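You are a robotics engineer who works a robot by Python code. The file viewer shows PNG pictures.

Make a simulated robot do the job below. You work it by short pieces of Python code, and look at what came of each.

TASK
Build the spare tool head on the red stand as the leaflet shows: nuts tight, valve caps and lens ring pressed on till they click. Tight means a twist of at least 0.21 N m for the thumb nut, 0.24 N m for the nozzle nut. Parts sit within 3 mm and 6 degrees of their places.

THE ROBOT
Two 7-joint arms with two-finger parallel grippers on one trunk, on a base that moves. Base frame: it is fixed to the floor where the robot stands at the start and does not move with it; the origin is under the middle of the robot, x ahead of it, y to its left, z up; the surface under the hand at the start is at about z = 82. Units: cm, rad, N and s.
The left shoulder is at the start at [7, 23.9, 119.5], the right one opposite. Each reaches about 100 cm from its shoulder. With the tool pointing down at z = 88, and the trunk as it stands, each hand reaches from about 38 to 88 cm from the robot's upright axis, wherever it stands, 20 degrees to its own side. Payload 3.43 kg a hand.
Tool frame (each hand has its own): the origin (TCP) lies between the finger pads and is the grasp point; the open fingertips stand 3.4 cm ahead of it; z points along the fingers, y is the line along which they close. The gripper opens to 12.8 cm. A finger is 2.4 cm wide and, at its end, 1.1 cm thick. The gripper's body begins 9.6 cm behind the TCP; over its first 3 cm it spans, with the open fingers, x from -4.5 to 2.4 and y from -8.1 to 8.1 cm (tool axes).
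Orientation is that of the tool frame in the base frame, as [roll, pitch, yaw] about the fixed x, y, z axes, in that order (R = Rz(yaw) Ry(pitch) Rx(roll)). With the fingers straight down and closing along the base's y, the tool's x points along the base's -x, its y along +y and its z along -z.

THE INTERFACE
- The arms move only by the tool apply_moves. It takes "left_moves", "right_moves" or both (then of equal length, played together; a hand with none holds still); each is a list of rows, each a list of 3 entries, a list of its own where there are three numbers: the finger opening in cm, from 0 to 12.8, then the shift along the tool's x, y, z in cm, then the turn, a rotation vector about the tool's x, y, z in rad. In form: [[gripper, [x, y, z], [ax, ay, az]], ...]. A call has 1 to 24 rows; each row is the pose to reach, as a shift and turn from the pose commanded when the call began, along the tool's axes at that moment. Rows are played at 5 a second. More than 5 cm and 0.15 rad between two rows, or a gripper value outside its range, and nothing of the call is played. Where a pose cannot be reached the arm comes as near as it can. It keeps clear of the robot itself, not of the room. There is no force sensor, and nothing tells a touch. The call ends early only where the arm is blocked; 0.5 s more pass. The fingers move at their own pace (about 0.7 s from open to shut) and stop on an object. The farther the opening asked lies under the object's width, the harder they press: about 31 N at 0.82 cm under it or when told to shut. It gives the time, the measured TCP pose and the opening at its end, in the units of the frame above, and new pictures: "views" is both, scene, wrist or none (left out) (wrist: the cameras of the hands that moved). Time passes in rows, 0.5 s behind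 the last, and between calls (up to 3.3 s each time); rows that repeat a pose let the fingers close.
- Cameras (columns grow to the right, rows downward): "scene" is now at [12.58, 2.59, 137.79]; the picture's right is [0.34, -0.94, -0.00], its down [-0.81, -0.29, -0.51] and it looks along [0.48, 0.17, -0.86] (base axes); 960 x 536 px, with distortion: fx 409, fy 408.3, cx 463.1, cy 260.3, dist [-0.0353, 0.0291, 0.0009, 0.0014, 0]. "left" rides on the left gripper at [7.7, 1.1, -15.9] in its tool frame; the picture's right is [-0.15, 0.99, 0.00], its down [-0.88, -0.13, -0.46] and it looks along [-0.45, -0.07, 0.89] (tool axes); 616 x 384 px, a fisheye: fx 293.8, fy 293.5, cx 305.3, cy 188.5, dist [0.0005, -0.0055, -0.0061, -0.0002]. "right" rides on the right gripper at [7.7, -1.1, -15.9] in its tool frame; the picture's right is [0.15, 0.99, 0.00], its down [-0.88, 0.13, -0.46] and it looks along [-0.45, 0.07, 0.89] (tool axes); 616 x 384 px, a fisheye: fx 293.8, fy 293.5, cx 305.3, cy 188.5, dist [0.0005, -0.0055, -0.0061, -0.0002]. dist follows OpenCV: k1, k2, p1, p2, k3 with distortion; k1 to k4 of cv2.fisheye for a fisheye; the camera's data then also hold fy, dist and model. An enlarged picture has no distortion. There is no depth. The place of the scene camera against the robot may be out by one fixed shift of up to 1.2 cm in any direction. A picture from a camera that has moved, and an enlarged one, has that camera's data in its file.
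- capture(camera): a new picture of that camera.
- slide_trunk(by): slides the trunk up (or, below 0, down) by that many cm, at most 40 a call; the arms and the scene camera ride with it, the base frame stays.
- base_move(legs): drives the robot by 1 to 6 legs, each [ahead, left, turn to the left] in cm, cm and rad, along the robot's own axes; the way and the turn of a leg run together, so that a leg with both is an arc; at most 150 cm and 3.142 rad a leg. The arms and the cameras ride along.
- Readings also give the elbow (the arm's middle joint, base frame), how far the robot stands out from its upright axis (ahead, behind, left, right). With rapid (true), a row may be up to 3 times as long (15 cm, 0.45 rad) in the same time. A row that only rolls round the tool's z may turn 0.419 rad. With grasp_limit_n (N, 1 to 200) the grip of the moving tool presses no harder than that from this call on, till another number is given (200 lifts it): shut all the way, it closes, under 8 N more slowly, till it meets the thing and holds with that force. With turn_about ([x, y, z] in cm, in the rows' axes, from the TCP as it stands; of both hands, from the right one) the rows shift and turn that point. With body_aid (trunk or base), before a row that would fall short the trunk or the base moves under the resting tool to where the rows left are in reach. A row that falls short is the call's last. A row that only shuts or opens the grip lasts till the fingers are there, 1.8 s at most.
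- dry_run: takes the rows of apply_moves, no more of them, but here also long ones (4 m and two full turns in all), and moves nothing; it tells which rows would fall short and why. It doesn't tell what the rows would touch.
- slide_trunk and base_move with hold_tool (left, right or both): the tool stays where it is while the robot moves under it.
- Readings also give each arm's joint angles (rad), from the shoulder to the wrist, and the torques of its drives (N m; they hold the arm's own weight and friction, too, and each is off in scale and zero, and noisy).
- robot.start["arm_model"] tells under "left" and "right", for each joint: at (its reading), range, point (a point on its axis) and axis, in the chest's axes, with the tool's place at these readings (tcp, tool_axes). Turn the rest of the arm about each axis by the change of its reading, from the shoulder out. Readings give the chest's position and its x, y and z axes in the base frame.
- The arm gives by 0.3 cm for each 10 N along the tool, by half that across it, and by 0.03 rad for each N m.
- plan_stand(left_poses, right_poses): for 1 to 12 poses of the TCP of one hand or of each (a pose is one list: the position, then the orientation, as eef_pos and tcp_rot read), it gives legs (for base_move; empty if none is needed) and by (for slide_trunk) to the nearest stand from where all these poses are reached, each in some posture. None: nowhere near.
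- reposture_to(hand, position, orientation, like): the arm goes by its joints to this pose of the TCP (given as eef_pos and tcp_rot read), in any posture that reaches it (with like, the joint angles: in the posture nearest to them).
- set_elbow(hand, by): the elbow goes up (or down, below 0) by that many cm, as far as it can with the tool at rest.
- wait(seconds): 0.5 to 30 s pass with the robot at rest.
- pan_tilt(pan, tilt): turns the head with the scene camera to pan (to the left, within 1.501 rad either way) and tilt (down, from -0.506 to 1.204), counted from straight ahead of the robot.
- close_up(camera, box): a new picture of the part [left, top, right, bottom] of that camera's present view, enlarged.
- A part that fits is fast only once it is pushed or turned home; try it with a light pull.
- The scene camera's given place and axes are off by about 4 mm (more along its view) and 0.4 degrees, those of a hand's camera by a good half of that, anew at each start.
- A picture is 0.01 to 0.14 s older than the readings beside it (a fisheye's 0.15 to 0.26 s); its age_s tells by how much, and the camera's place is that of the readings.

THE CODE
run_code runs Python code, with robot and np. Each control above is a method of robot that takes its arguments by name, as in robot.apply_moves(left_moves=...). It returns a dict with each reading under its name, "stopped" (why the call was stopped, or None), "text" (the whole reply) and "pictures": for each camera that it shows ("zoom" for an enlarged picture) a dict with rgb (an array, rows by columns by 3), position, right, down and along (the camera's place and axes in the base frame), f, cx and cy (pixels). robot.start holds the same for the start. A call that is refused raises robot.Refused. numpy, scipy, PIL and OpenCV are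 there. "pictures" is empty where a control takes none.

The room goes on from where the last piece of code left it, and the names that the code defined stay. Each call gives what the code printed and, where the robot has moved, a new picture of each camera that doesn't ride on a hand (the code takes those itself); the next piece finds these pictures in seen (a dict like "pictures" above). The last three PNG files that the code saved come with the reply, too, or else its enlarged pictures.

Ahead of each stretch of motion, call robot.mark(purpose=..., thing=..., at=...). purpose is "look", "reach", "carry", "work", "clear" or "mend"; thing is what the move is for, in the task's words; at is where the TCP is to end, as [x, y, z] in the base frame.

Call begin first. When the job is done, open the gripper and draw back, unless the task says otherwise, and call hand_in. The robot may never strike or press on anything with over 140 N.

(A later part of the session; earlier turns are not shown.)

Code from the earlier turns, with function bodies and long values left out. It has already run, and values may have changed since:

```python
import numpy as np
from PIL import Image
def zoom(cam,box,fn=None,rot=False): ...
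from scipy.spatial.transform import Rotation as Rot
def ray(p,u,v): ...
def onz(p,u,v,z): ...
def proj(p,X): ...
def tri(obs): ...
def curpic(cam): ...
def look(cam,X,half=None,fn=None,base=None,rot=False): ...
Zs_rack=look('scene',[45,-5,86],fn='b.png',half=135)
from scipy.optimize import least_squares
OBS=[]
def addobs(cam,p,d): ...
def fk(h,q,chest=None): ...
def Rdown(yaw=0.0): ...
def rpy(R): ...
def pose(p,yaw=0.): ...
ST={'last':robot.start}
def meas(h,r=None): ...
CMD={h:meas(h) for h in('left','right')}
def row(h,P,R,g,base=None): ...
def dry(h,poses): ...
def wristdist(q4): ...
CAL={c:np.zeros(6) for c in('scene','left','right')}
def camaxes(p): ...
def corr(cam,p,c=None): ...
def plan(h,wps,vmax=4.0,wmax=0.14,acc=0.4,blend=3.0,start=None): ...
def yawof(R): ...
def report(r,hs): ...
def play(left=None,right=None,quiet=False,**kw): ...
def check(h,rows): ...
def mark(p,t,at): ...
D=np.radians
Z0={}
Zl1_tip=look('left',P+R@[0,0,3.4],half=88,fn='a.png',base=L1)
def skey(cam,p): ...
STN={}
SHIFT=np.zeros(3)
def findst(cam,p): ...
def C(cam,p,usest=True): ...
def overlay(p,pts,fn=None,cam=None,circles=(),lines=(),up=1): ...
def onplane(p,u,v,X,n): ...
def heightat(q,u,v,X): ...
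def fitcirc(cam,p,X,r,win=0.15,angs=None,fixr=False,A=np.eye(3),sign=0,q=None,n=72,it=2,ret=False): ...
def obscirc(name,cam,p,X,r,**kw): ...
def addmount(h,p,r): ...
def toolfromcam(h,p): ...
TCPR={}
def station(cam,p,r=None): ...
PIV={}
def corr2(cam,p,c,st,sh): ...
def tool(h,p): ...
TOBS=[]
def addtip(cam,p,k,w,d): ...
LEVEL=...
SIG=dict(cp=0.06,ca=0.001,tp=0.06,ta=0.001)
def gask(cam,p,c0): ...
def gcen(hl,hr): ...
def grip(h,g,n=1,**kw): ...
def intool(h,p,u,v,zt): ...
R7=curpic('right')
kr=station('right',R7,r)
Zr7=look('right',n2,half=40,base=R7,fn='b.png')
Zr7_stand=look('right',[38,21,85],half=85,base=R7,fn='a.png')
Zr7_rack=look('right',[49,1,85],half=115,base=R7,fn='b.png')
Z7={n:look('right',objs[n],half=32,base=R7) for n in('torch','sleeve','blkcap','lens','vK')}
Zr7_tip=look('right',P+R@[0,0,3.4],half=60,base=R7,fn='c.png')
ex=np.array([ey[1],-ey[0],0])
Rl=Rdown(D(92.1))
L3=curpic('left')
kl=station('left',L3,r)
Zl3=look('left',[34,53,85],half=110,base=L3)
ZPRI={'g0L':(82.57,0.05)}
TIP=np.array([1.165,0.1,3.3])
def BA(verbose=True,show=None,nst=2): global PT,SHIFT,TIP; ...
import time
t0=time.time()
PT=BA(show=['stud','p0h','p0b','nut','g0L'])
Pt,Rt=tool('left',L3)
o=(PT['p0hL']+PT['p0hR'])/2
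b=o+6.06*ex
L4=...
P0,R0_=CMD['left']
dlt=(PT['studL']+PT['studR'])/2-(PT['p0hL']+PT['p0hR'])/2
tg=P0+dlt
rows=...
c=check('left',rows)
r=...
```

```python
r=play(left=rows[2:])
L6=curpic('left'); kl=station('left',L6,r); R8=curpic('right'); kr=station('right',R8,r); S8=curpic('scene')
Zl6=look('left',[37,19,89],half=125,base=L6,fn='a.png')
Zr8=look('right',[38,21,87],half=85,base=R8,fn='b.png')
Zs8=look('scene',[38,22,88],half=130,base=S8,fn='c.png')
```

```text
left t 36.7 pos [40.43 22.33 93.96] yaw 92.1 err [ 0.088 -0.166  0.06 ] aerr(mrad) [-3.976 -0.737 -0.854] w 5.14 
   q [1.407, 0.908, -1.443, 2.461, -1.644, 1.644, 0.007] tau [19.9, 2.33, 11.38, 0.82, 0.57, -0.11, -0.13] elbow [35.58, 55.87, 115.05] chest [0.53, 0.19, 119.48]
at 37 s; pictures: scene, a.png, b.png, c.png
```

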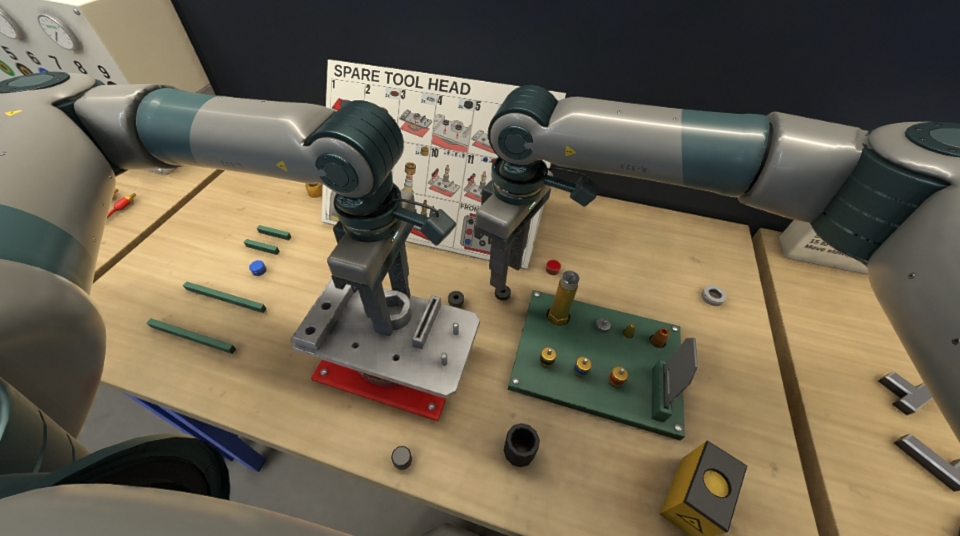

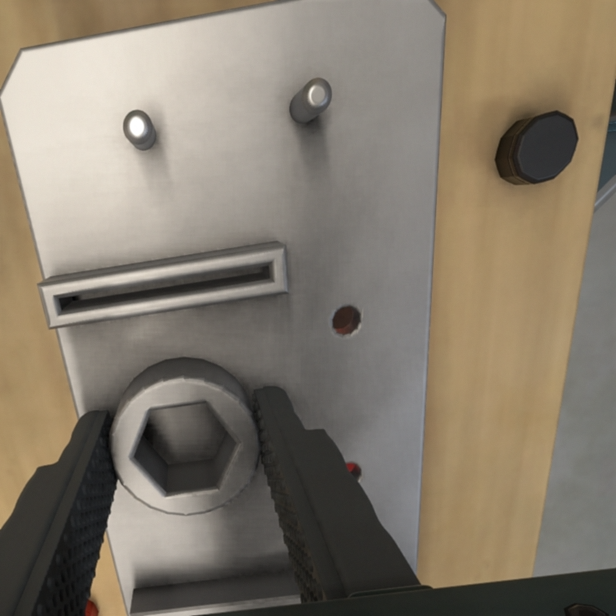

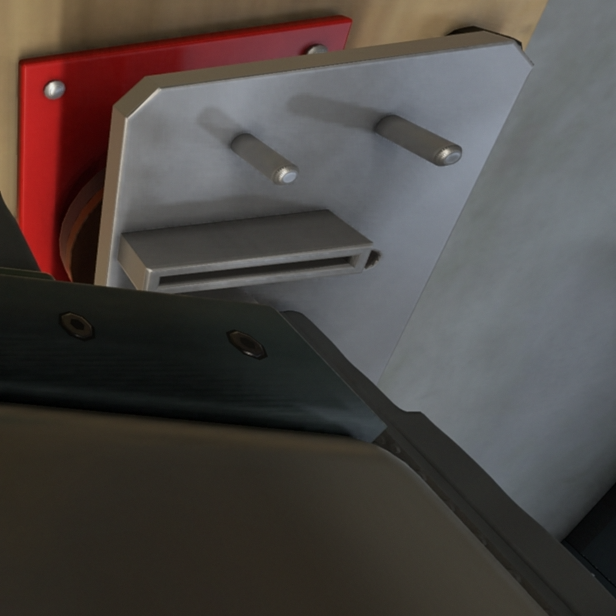

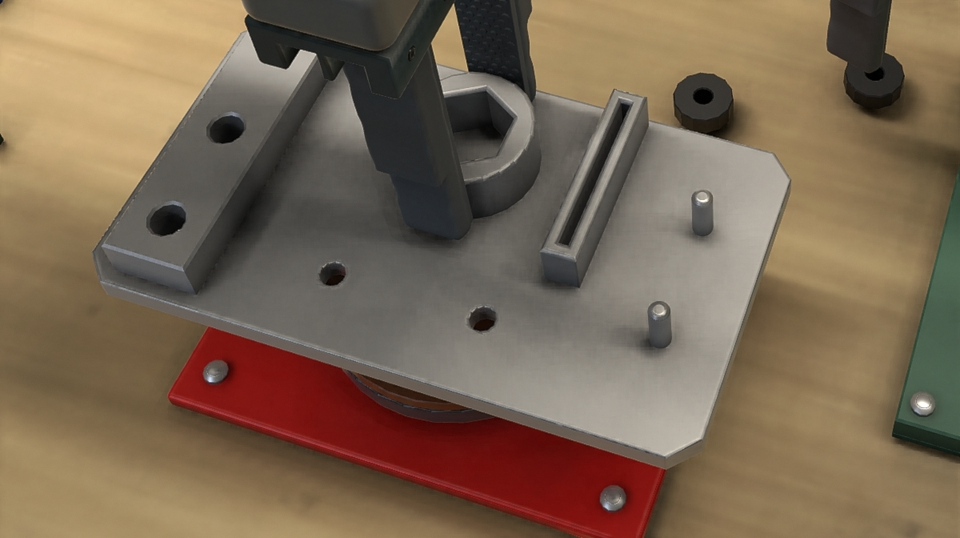

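```python
addobs('left',Zl6,dict(p1pF=(137,125),p1pN=(317,94),p1hR=(347,320),p1c3=(21,49),p1c1=(446,17),p1boss=(185,447)))
addobs('right',Zr8,dict(sFR=(54,89),p1pF=(287,175),p1pN=(451,156),p1c4=(126,118),p1c3=(160,89),p1c2=(518,45),p1c1=(534,67)))
addobs('scene',Zs8,dict(sNL=(215,371),sNR=(612,498),rNL=(922,403),nut1=(703,96),p1hL=(332,273),p1hR=(483,319),p1pF=(702,196),p1pN=(659,309),p1c1=(665,458),p1c2=(703,438),p1c3=(791,182),p1c4=(775,154)))
PT=BA(show=['stud','p1'],nst=3)
PM=dict(hL=(0,3,0),hR=(0,-3,0),vN=(-0.6,9,1.76),vM=(3.6,9,1.76),vF=(7.8,9,1.76),pN=(1.2,-9.4,2.1),pF=(6,-9.4,2.1),c1=(-2.87,-10.96,-0.12),c2=(-1.87,-11.95,-0.12),c3=(9.1,-11.95,-0.12),c4=(10.06,-10.96,-0.12),boss=(6.04,0,2.5))
def fitpose(model,obs,P0,yaw0):
    def f(x):
        R=Rot.from_rotvec(x[3:]).as_matrix()@Rot.from_euler('z',yaw0).as_matrix(); e=[]
        for cam,p,n,u,v in obs:
            o,d=ray(C(cam,p),u,v); w=x[:3]+R@np.array(model[n])-o; e+=list(w-d*(w@d))
        return np.array(e)
    s=least_squares(f,list(P0)+[0,0,0],loss='soft_l1',f_scale=0.03)
    R=Rot.from_rotvec(s.x[3:]).as_matrix()@Rot.from_euler('z',yaw0).as_matrix()
    return s.x[:3],R,np.linalg.norm(f(s.x).reshape(-1,3),axis=1)
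ob=[(o[0],o[1],o[2][2:],o[3],o[4]) for o in OBS if o[2].startswith('p1')]+[('scene',Zs8,'vN',166,218),('scene',Zs8,'vM',226,127)]
Pp,Rp,e=fitpose(PM,ob,[34.3,22.2,90],D(2.1)); print(Pp,Rot.from_matrix(Rp).as_euler('xyz',degrees=True),e)
for h,s in(('hL','studL'),('hR','studR')): print(h,PT[s]-(Pp+Rp@(np.array(PM[h])+[0,0,-0.9])))
```

```text
cal left [0.166 0.119 0.216] [-0.  -2.2 -2.8] right [-0.067  0.008  0.301] [-5.1 -2.4 -0.3] tip [1.165 0.093 3.291] rms 0.027
   left [40.27  22.371 93.893] vs cam [-0.105  0.006  0.071] [-0.826  0.443  0.005] vs tcp [-0.16   0.041 -0.067]
   right [54.661  9.422 90.79 ] vs cam [ 0.033 -0.199 -0.146] [-0.119 -0.653  1.061] vs tcp [-0.019 -0.108 -0.01 ]
   scene [ 13.867   3.23  139.417] vs cam [0.027 0.03  0.017] [-0.557 -0.031  0.867]
p1c1 [31.685 11.101 90.063] [0.02, 0.02, 0.03]
p1c2 [32.724 10.13  90.205] [0.04, 0.04]
p1c3 [43.637 10.513 90.058] [0.02, 0.04, 0.05]
p1c4 [44.608 11.502 90.062] [0.04, 0.04]
p1hR [34.261 19.107 90.055] [0.01, 0.01]
p1pF [40.495 12.939 92.228] [0.02, 0.02, 0.05]
p1pN [35.71  12.771 92.243] [0.01, 0.03, 0.03]
sFR [44.304 14.057 82.955] [0.01, 0.0, 0.02, 0.02, 0.11]
studL [34.262 25.199 87.932] [0.01, 0.02, 0.01, 0.03, 0.02]
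studR [34.484 19.194 87.938] [0.02, 0.0, 0.02, 0.02, 0.01]
[34.167 22.121 90.096] [-0.467  0.283  1.962] [0.025 0.029 0.022 0.014 0.055 0.147 0.035 0.05  0.061 0.083 0.13  0.044 0.011 0.053 0.041 0.013 0.01  0.05  0.07  0.05  0.031 0.026]
hL [ 0.202  0.087 -1.239]
hR [ 0.218  0.079 -1.282]
at 37 s; pictures: none, as the robot has not moved
```

```python
OBS[:]=[o for o in OBS if not(o[2].startswith('p1c'))]
Zr8b=look('right',[49,1,85],half=115,base=R8)
PT=BA(show=['stud','p1'],nst=3)
ob=[(o[0],o[1],o[2][2:],o[3],o[4]) for o in OBS if o[2].startswith('p1')]+[('scene',Zs8,'vN',166,218),('scene',Zs8,'vM',226,127)]
Pp,Rp,e=fitpose(PM,ob,[34.3,22.2,90],D(2.1)); print(Pp,Rot.from_matrix(Rp).as_euler('xyz',degrees=True),e)
for h,s in(('hL','studL'),('hR','studR')): print(h,PT[s]-(Pp+Rp@(np.array(PM[h])+[0,0,-0.9])))
pts={n:Pp+Rp@np.array(X) for n,X in PM.items()}; pts.update({n:PT[n] for n in('sFR','sNR','sNL','nut1','nut2','rNL','rFL','vK')})
overlay(Zs8,pts,'a.png','scene'); overlay(Zr8,pts,'b.png','right'); overlay(Zr8b,pts,'c.png','right')
print(R7['position'],R8['position'],r['right_eef_pos'])
```

```text
cal left [0.177 0.131 0.226] [ 0.3 -2.9 -2.9] right [-0.062  0.022  0.298] [-4.7 -2.7 -0.3] tip [1.163 0.092 3.279] rms 0.026
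   left [40.304 22.379 93.876] vs cam [-0.071  0.014  0.054] [-0.813  0.204  0.018] vs tcp [-0.126  0.049 -0.084]
   right [54.655  9.507 90.801] vs cam [ 0.027 -0.114 -0.134] [ 0.037 -0.688  0.85 ] vs tcp [-0.025 -0.023  0.001]
   scene [ 13.868   3.22  139.442] vs cam [0.028 0.02  0.042] [-0.535  0.173  0.752]
p1hR [34.291 19.122 89.985] [0.02, 0.02]
p1pF [40.518 12.965 92.266] [0.02, 0.03, 0.01]
p1pN [35.739 12.795 92.265] [0.02, 0.03, 0.03]
sFR [44.3   14.036 82.953] [0.01, 0.0, 0.02, 0.02, 0.09]
studL [34.26  25.185 87.93 ] [0.01, 0.02, 0.01, 0.03, 0.02]
studR [34.481 19.178 87.937] [0.02, 0.0, 0.02, 0.02, 0.01]
[34.191 22.122 90.07 ] [-0.507  0.079  2.031] [0.015 0.033 0.018 0.152 0.042 0.042 0.02  0.071 0.01  0.015 0.035 0.026]
hL [ 0.175  0.073 -1.214]
hR [ 0.184  0.062 -1.259]
[ 53.71   1.9  106.83] [ 53.68   1.91 106.84] [54.68, 9.53, 90.8]
at 37 s; pictures: a.png, b.png, c.png
```

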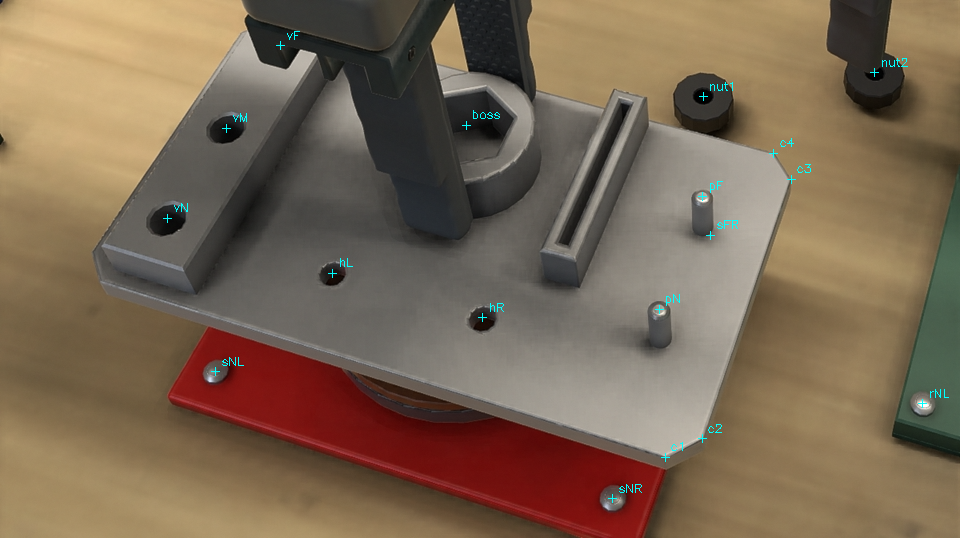

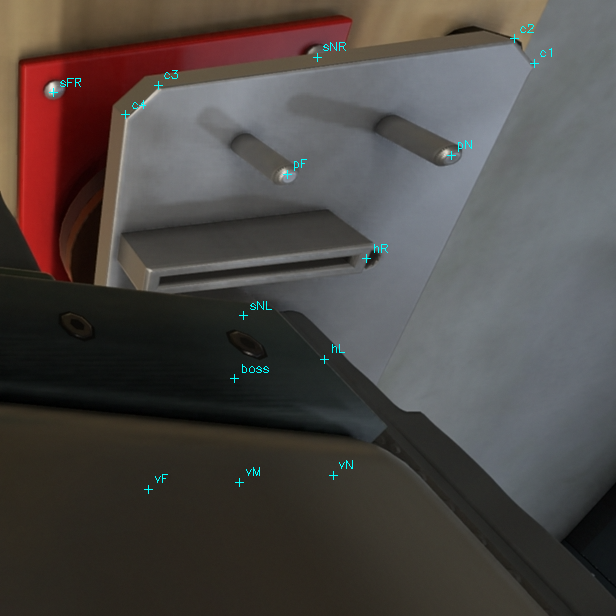

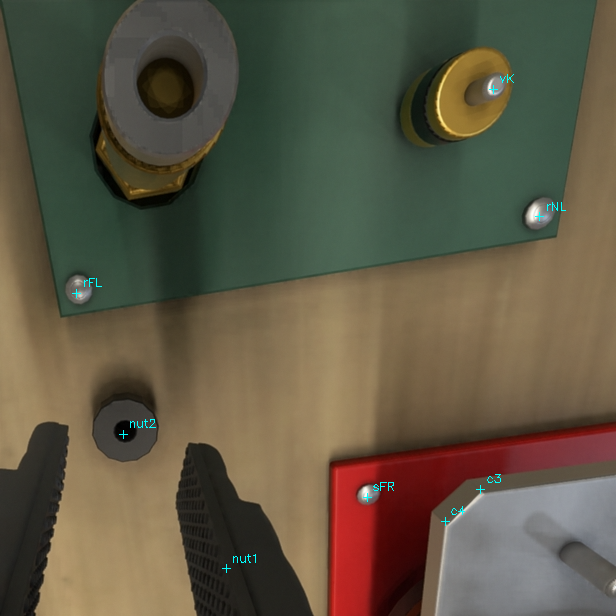

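```python
addobs('right',Zr8b,dict(rFL=(79,289),rNL=(539,212),nut2=(125,431),sFR=(368,494),vK=(494,86)))
X=tri([(C('right',Zr7_stand),556,83),(C('left',Zl6),548,146)]); print(X); X=X[0]
Zs8c=look('scene',X,half=80,base=S8); Zl6c=look('left',X,half=25,base=L6)
obscirc('capK','left',Zl6c,X,1.15,win=0.2); obscirc('capK','right',Z7['blkcap'],X,1.15,win=0.2); obscirc('capK','scene',Zs8c,X,1.15,win=0.2); obscirc('capK','scene',Z0['blkcap','scene'],X,1.15,win=0.2)
PT=BA(show=['stud','p1','cap'],nst=3)
ob=[(o[0],o[1],o[2][2:],o[3],o[4]) for o in OBS if o[2].startswith('p1')]+[('scene',Zs8,'vN',166,218),('scene',Zs8,'vM',226,127)]
Pp,Rp,e=fitpose(PM,ob,[34.3,22.2,90],D(2.1)); print(Pp,Rot.from_matrix(Rp).as_euler('xyz',degrees=True),e)
for h,s in(('hL','studL'),('hR','studR')): print(h,PT[s]-(Pp+Rp@(np.array(PM[h])+[0,0,-0.9])))
overlay(Zl6c,{},'a.png','left',circles=[(PT['capK'],1.15)]); overlay(Z7['blkcap'],{},'b.png','right',circles=[(PT['capK'],1.15)]);overlay(Zs8c,{},'c.png','scene',circles=[(PT['capK'],1.15)])
```

```text
(array([24.768, 14.518, 83.559]), [0.039, 0.039])
capK left [24.914 14.546 83.559] r 1.301 e 0.015
capK right [24.69  14.682 83.559] r 1.102 e 0.011
capK scene [24.834 14.718 83.559] r 1.162 e 0.023
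capK scene [24.834 14.711 83.559] r 1.152 e 0.017
cal left [0.163 0.126 0.208] [-0.3 -2.3 -2.2] right [-0.058  0.021  0.282] [-5.1 -2.9 -0.3] tip [1.163 0.093 3.269] rms 0.027
   left [40.291 22.394 93.907] vs cam [-0.084  0.029  0.085] [-0.632  0.655 -0.416] vs tcp [-0.139  0.064 -0.053]
   right [54.721  9.57  90.877] vs cam [ 0.093 -0.05  -0.058] [ 0.205 -0.702  0.859] vs tcp [0.041 0.04  0.077]
   scene [ 13.86    3.235 139.447] vs cam [0.02  0.035 0.047] [-0.882  0.013  1.022]
capK [24.812 14.649 83.624] [0.06, 0.02, 0.03, 0.02]
p1hR [34.269 19.126 89.995] [0.04, 0.04]
p1pF [40.502 12.966 92.278] [0.01, 0.08, 0.02]
p1pN [35.73  12.809 92.285] [0.01, 0.07, 0.05]
studL [34.251 25.169 87.916] [0.01, 0.02, 0.01, 0.03, 0.02]
studR [34.474 19.161 87.923] [0.02, 0.0, 0.02, 0.02, 0.01]
[34.176 22.127 90.057] [-0.666  0.317  2.006] [0.019 0.017 0.02  0.116 0.151 0.135 0.02  0.086 0.013 0.041 0.031 0.033]
hL [ 0.185  0.055 -1.206]
hR [ 0.197  0.043 -1.269]
at 37 s; pictures: a.png, b.png, c.png
```

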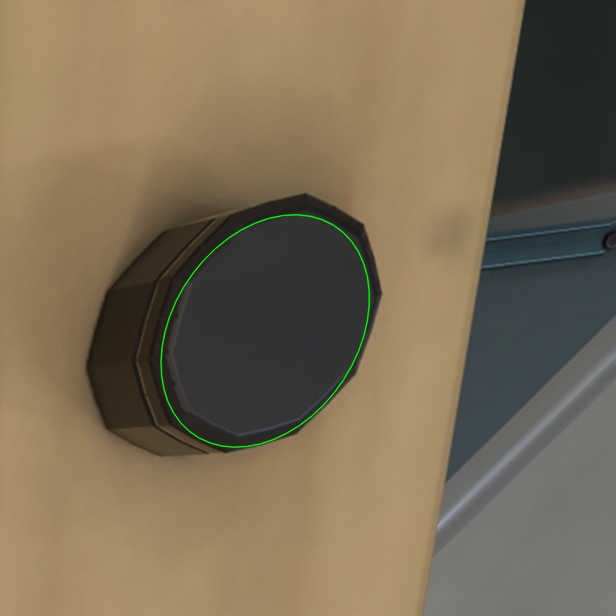

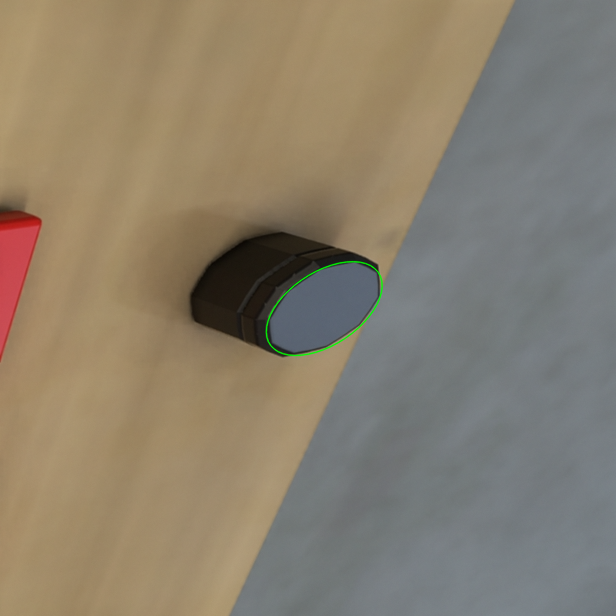

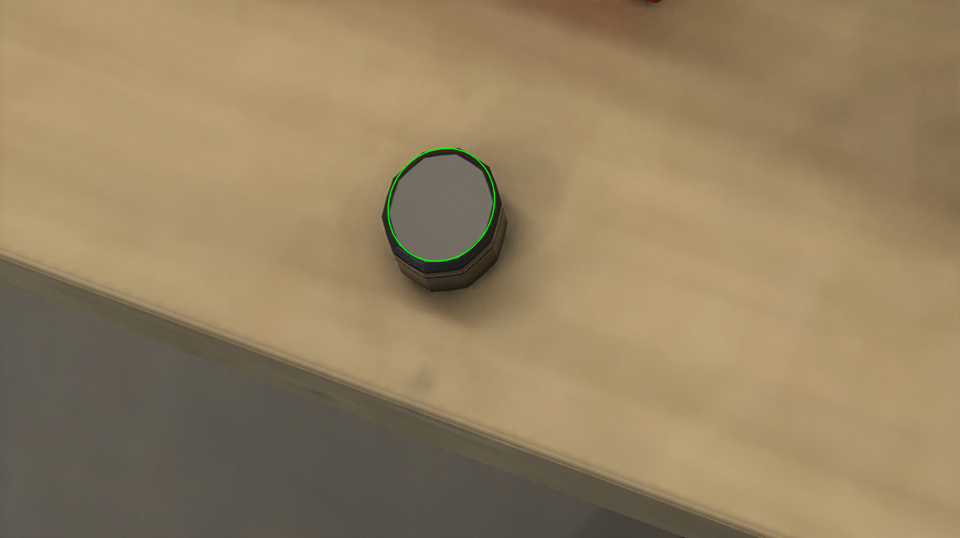

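```python
OBS[:]=[o for o in OBS if o[2]!='capK']
addobs('left',Zl6c,dict(capK=(272,323))); addobs('scene',Zs8c,dict(capK=(441,207))); addobs('right',Z7['blkcap'],dict(capK=(324,307)))
PT=BA(show=['stud','p1','cap'],nst=3)
Pp,Rp,e=fitpose(PM,ob,[34.3,22.2,90],D(2.1)); print(Pp,Rot.from_matrix(Rp).as_euler('xyz',degrees=True),e)
d=np.mean([PT[s]-(Pp+Rp@(np.array(PM[h])+[0,0,-0.9])) for h,s in(('hL','studL'),('hR','studR'))],0); print(d)
P0,R0_=CMD['left']; R1_=Rot.from_rotvec([0.007,0,0.001]).as_matrix()@R0_
P1=P0+[d[0]-0.01,d[1]-0.035,0]
r=play(left=plan('left',[(P1+[0,0,-0.8],R1_,3.8),(P1+[0,0,-2.0],R1_,3.8)],vmax=0.5,blend=0.3))
Zs9=look('scene',[35,22,88],half=80,base=S8,fn='a.png')
Zl7=look('left',[34.4,19.2,88],half=30,fn='b.png')
```

```text
cal left [0.178 0.123 0.223] [-0.3 -3.1 -2.2] right [-0.063  0.028  0.284] [-4.8 -2.7 -0.4] tip [1.163 0.092 3.27 ] rms 0.027
   left [40.305 22.396 93.883] vs cam [-0.069  0.031  0.061] [-0.53   0.364 -0.483] vs tcp [-0.125  0.066 -0.077]
   right [54.718  9.573 90.873] vs cam [ 0.09  -0.048 -0.062] [ 0.181 -0.671  0.801] vs tcp [0.038 0.043 0.073]
   scene [ 13.867   3.235 139.447] vs cam [0.027 0.035 0.047] [-0.905  0.07   1.064]
capK [24.762 14.6   83.597] [0.03, 0.03, 0.0]
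p1hR [34.286 19.138 89.959] [0.03, 0.03]
p1pF [40.509 12.974 92.272] [0.01, 0.08, 0.03]
p1pN [35.743 12.819 92.275] [0.01, 0.07, 0.05]
studL [34.248 25.171 87.919] [0.01, 0.02, 0.01, 0.03, 0.02]
studR [34.469 19.162 87.927] [0.02, 0.0, 0.02, 0.02, 0.01]
[34.19  22.136 90.038] [-0.669  0.188  2.002] [0.017 0.026 0.018 0.132 0.145 0.136 0.022 0.086 0.016 0.041 0.035 0.031]
[ 0.171  0.041 -1.215]
left t 38.2 pos [40.49 22.44 91.94] yaw 92.0 err [-0.013 -0.062  0.04 ] aerr(mrad) [ 0.973  0.888 -2.85 ] w 5.14 
   q [1.368, 0.902, -1.468, 2.447, -1.7, 1.639, 0.0] tau [19.81, 3.21, 11.54, 0.51, -0.07, 0.23, -0.22] elbow [35.81, 55.55, 114.13] chest [0.51, 0.17, 119.48]
at 38 s; pictures: scene, a.png, b.png
```

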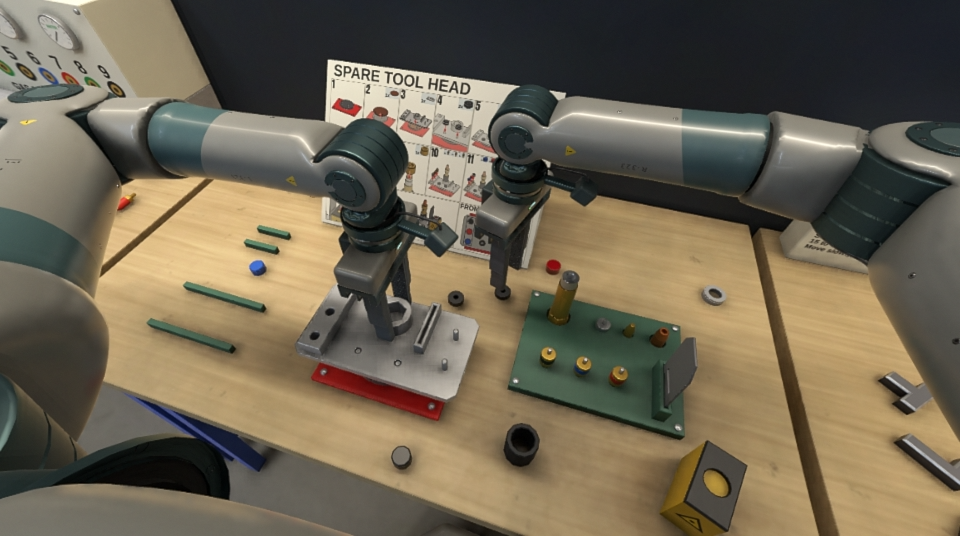

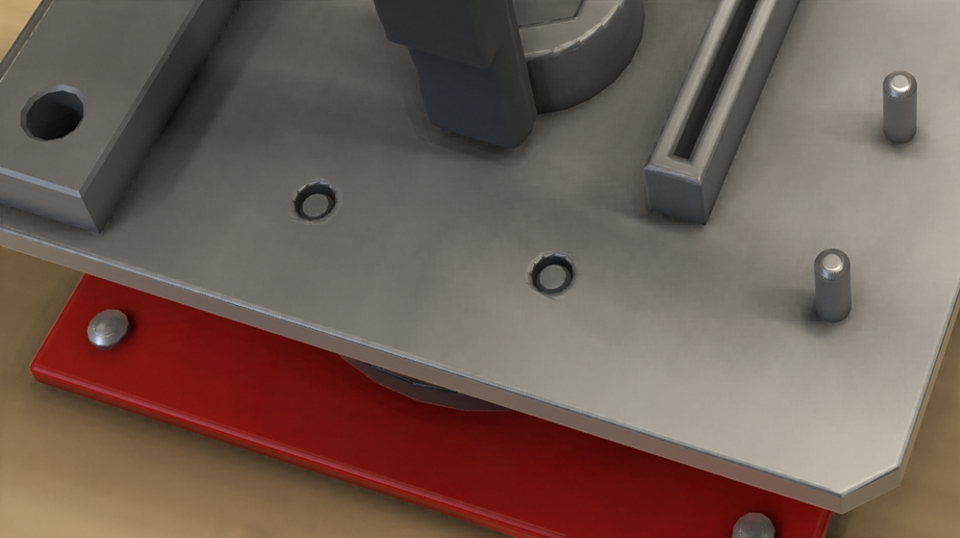

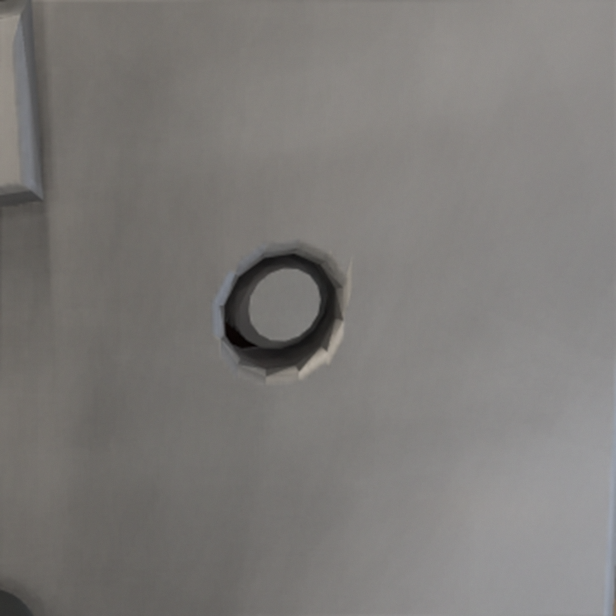

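```python
P0,R0_=CMD['left']; P1=P0.copy(); P1[2]=89.95
r=play(left=plan('left',[(P1,R0_,3.8)],vmax=0.6))
Zs9=look('scene',[37,22,86.5],half=125,base=S8,fn='a.png')
```

```text
left t 39.3 pos [40.53 22.52 90.45] yaw 91.9 err [0.027 0.018 0.5  ] aerr(mrad) [ 1.973  0.924 -3.85 ] w 5.14 
   q [1.337, 0.901, -1.484, 2.438, -1.742, 1.628, -0.01] tau [15.83, 3.13, 8.55, 0.76, 0.23, -0.03, -0.24] elbow [35.31, 55.41, 112.97] chest [0.52, 0.26, 119.68]
at 39 s; pictures: scene, a.png
```

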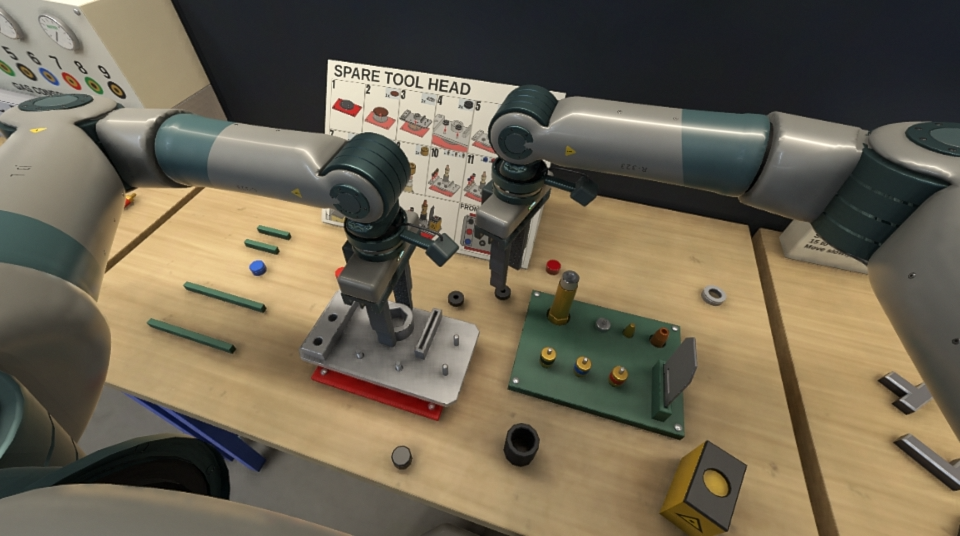

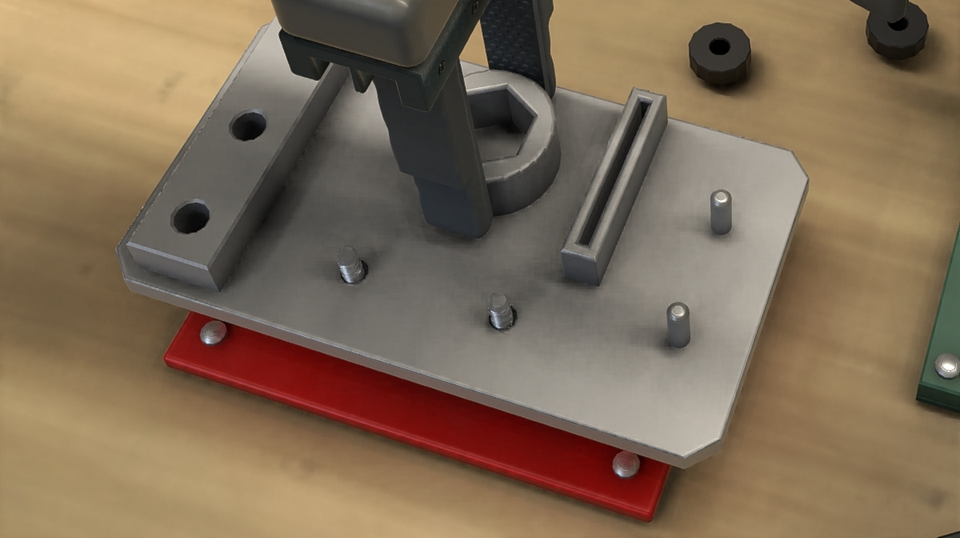

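```python
P0,R0_=CMD['left']
Rpark=Rot.from_euler('x',-D(42)).as_matrix()@Rdown(0); print(Rpark[:,2])
park=np.array([42,50,98.])
rows=plan('left',[([P0[0],P0[1],96],R0_,6.8),([42,30,99],Rdown(D(70)),6.8),(park,Rpark,5.0)],blend=4)
c=check('left',rows); print(len(rows),c)
if 'every' in c:
    mark('clear','plate',park)
    r=grip('left',6.8,quiet=True)
    rows=plan('left',[([P0[0],P0[1],96],R0_,6.8),([42,30,99],Rdown(D(70)),6.8),(park,Rpark,5.0)],blend=4)
    r=play(left=rows)
    L7=curpic('left'); kl=station('left',L7,r); Image.fromarray(L7['rgb']).save('l.png')
    S9=curpic('scene')
    Zl7=look('left',[38,22,86],half=62,base=L7,fn='a.png')
    Zs9=look('scene',[38,22,86.5],half=120,base=S9,fn='b.png')
```

```text
[ 0.    -0.669 -0.743]
16 left hand would fall short: row 16 (row 16: joint 7 at its end (1 is at the shoulder); short by 0.7 cm and 0.052 rad; another posture of the arm reaches the last pose; with body_aid the robot looks for a place from which the rows are in reach)
at 39 s; pictures: scene
```

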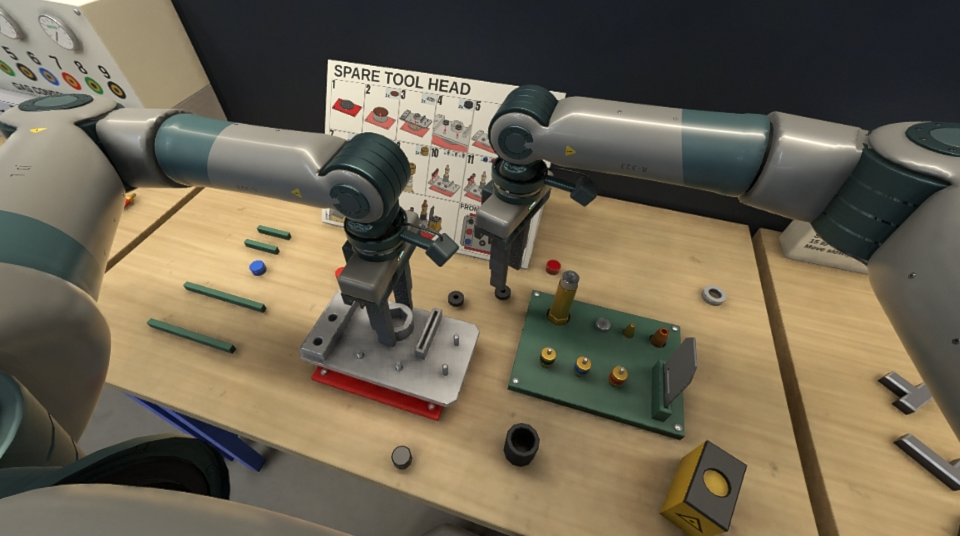

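```python
Rpark=Rot.from_euler('x',-D(40)).as_matrix()@Rdown(D(175))
park=np.array([35,50,98.])
wp=[([P0[0],P0[1],96],R0_,6.8),([41,31,99],Rdown(D(112)),6.8),(park,Rpark,6.8)]
c=check('left',plan('left',wp,blend=4)); print(c)
if 'every' in c:
    mark('clear','plate',park)
    r=grip('left',6.8,quiet=True)
    r=play(left=plan('left',wp,blend=4))
    L7=curpic('left'); kl=station('left',L7,r); Image.fromarray(L7['rgb']).save('l.png')
    S9=curpic('scene')
    Zl7=look('left',[38,22,86],half=62,base=L7,fn='a.png')
    Zs9=look('scene',[38,22,86.5],half=120,base=S9,fn='b.png')
```

```text
every row is in reach
left t 43.5 pos [34.85 49.76 97.92] yaw 176.2 err [-0.15 -0.24 -0.08] aerr(mrad) [-0.665 -4.915  0.9  ] w 6.84 
   q [1.278, 1.794, -1.426, 1.939, -0.855, 1.351, -0.079] tau [2.24, 7.17, 10.59, -0.3, 0.88, -0.13, -0.11] elbow [0.82, 66.52, 121.34] chest [0.38, 0.25, 119.27]
at 43 s; pictures: scene, l.png, a.png, b.png
```

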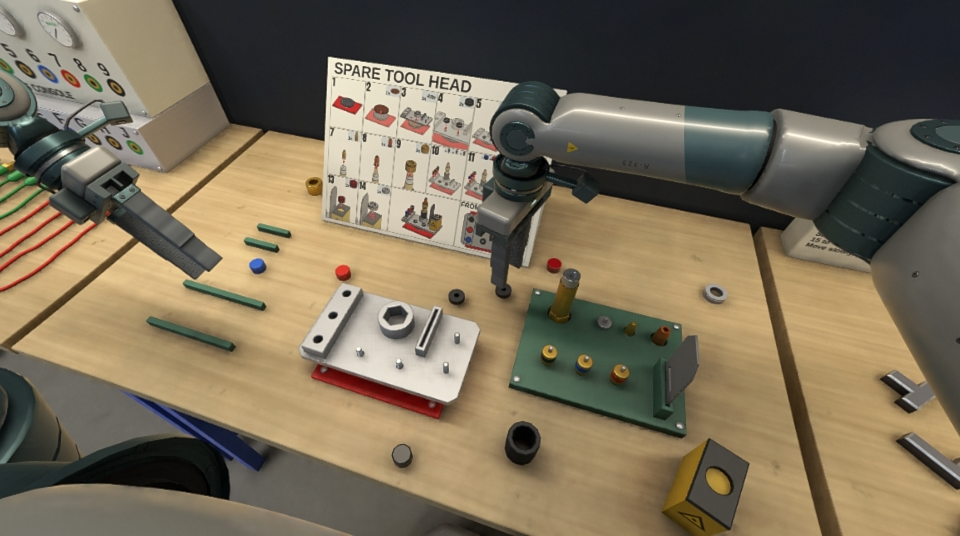

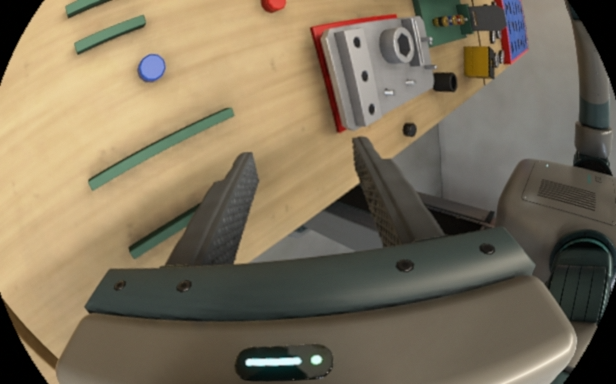

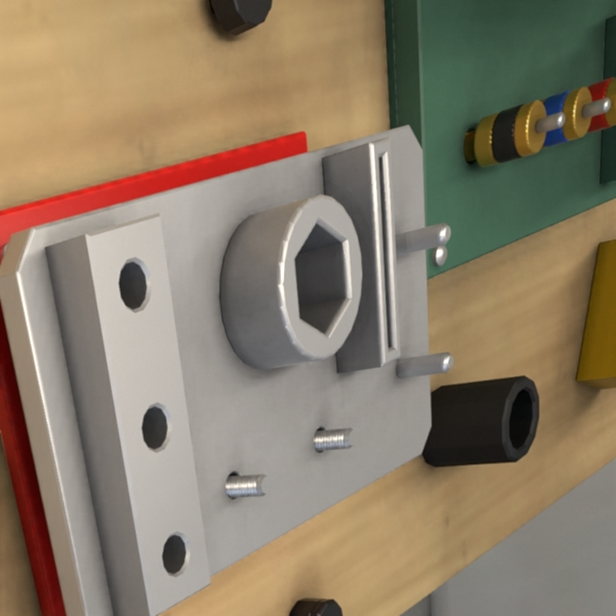

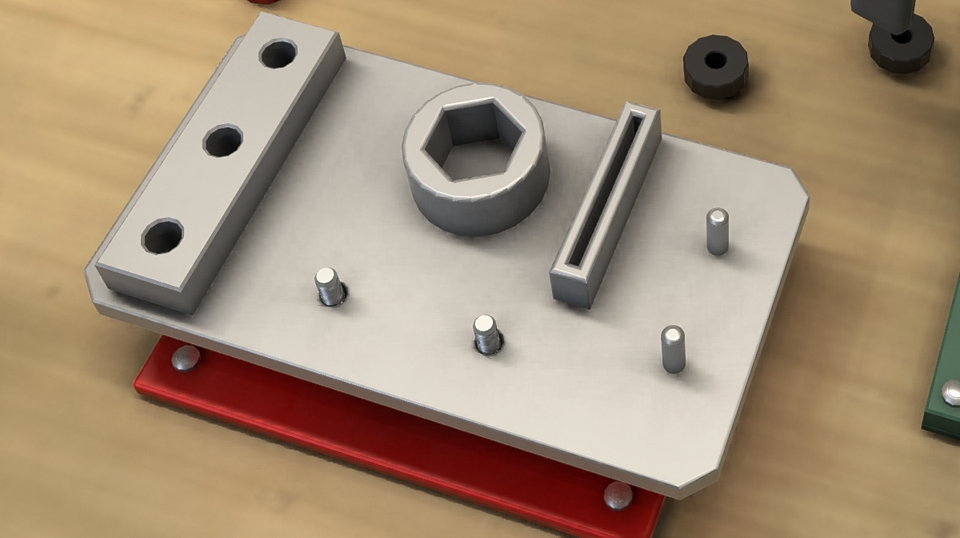

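```python
addobs('left',Zl7,dict(p2vF=(134,284),p2vM=(155,426),p2vN=(175,554),studL=(262,485),studR=(349,438),p2pF=(446,232),p2pN=(448,362),rNL=(441,256),vK=(560,120),p2boss=(322,277)))
addobs('scene',Zs9,dict(p2vF=(278,53),p2vM=(223,140),p2vN=(162,236),studL=(326,275),studR=(484,323),p2pF=(717,215),p2pN=(672,333),sNL=(186,357),sNR=(618,494),nut1=(716,60),p2boss=(474,140)))
PT=BA(show=['stud','p2','nut'],nst=2)
n2=PT['nut2']
print(fitcirc('scene',Z0['nut2','scene'],n2,1.36,angs=[(-80,80)]))
Zl7b=look('left',[50.7,16.7,83],half=20,base=L7,fn='a.png')
Zs9b=look('scene',[52,13,83],half=80,base=S9,fn='b.png')
R9=curpic('right'); kr=station('right',R9,ST['last'])
Zr9=look('right',n2,half=40,base=R9)
X,rr,e=fitcirc('right',Zr9,n2,0.47,win=0.2); print(X-tool('right',R9)[0],rr,e,CMD['right'][0]+X-tool('right',R9)[0])
```

```text
cal left [0.165 0.142 0.262] [ 1.2 -2.3 -2.3] right [-0.066  0.013  0.316] [-4.8 -2.6 -0.1] tip [1.162 0.091 3.297] rms 0.026
   left [34.784 49.797 98.005] vs cam [ 0.046 -0.107 -0.007] [-0.903  0.309  1.387] vs tcp [-0.066  0.037  0.085]
   scene [ 13.58    3.26  139.016] vs cam [-0.01  -0.02   0.036] [0.341 0.291 0.329]
nut1 [50.716 16.734 83.441] [0.0, 0.02, 0.03, 0.01, 0.03]
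nut2 [54.705  9.701 83.449] [0.02, 0.02, 0.01, 0.02, 0.02]
p2boss [40.512 22.326 88.999] [0.03, 0.03]
p2pF [40.728 12.974 88.71 ] [0.02, 0.02]
p2pN [35.916 12.838 88.688] [0.01, 0.01]
p2vF [41.882 31.406 88.366] [0.01, 0.01]
p2vM [37.706 31.279 88.343] [0.01, 0.01]
p2vN [33.466 31.138 88.356] [0.01, 0.01]
studL [34.249 25.188 87.873] [0.01, 0.04, 0.02, 0.03, 0.02]
studR [34.468 19.182 87.876] [0.03, 0.02, 0.01, 0.03, 0.01]
(array([54.618,  9.69 , 83.449]), np.float64(1.3680455109757925), 0.01205961846136061)
[ 0.008  0.179 -7.542] 0.4899344772805848 0.00523617292427391 [54.794 10.027 83.458]
at 43 s; pictures: a.png, b.png
```

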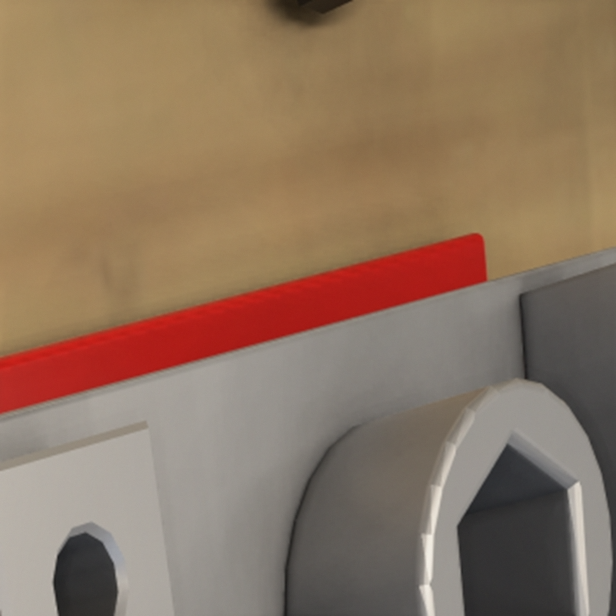

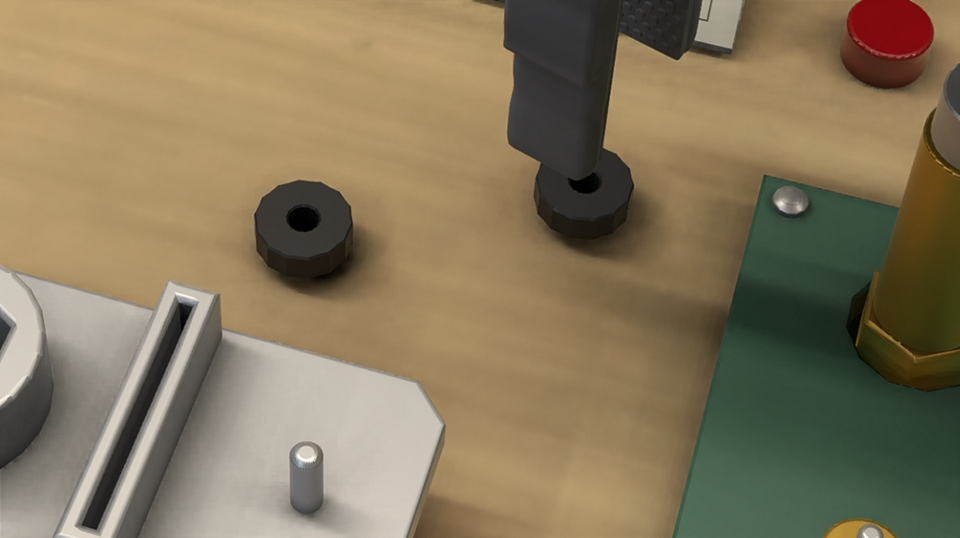

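```python
P,R=tool('left',L7)
Za=look('scene',P+R@[0,0,2],half=80,base=S9)
def fingerbox(P,R,w,sy,zs=(3.3,2.0,0.5)):
    L=[]
    for z in zs:
        L.append(np.array([P+R@[x,sy*(w/2+y),z] for x,y in[(1.2,0),(1.2,1.1),(-1.2,1.1),(-1.2,0),(1.2,0)]]))
    return L
im=overlay(Za,{},None,'scene',lines=fingerbox(P,R,6.84,1)+fingerbox(P,R,6.84,-1),up=3); u,v=proj(C('scene',Za),P+R@[0,0,1.5])[0]*3
Image.fromarray(im).crop((int(u-450),int(v-350),int(u+450),int(v+350))).save('a.png')
P,R=tool('right',R9)
im=overlay(Zs9b,{},None,'scene',lines=fingerbox(P,R,3.99,1)+fingerbox(P,R,3.99,-1),up=3)
Image.fromarray(im).crop((1400,0,2300,700)).save('b.png')
Zc=look('right',P+R@[0,0,2.5],half=70,base=R9)
overlay(Zc,{},'c.png','right',lines=fingerbox(P,R,3.99,1)+fingerbox(P,R,3.99,-1),up=2);
```

```text
at 43 s; pictures: a.png, b.png, c.png
```

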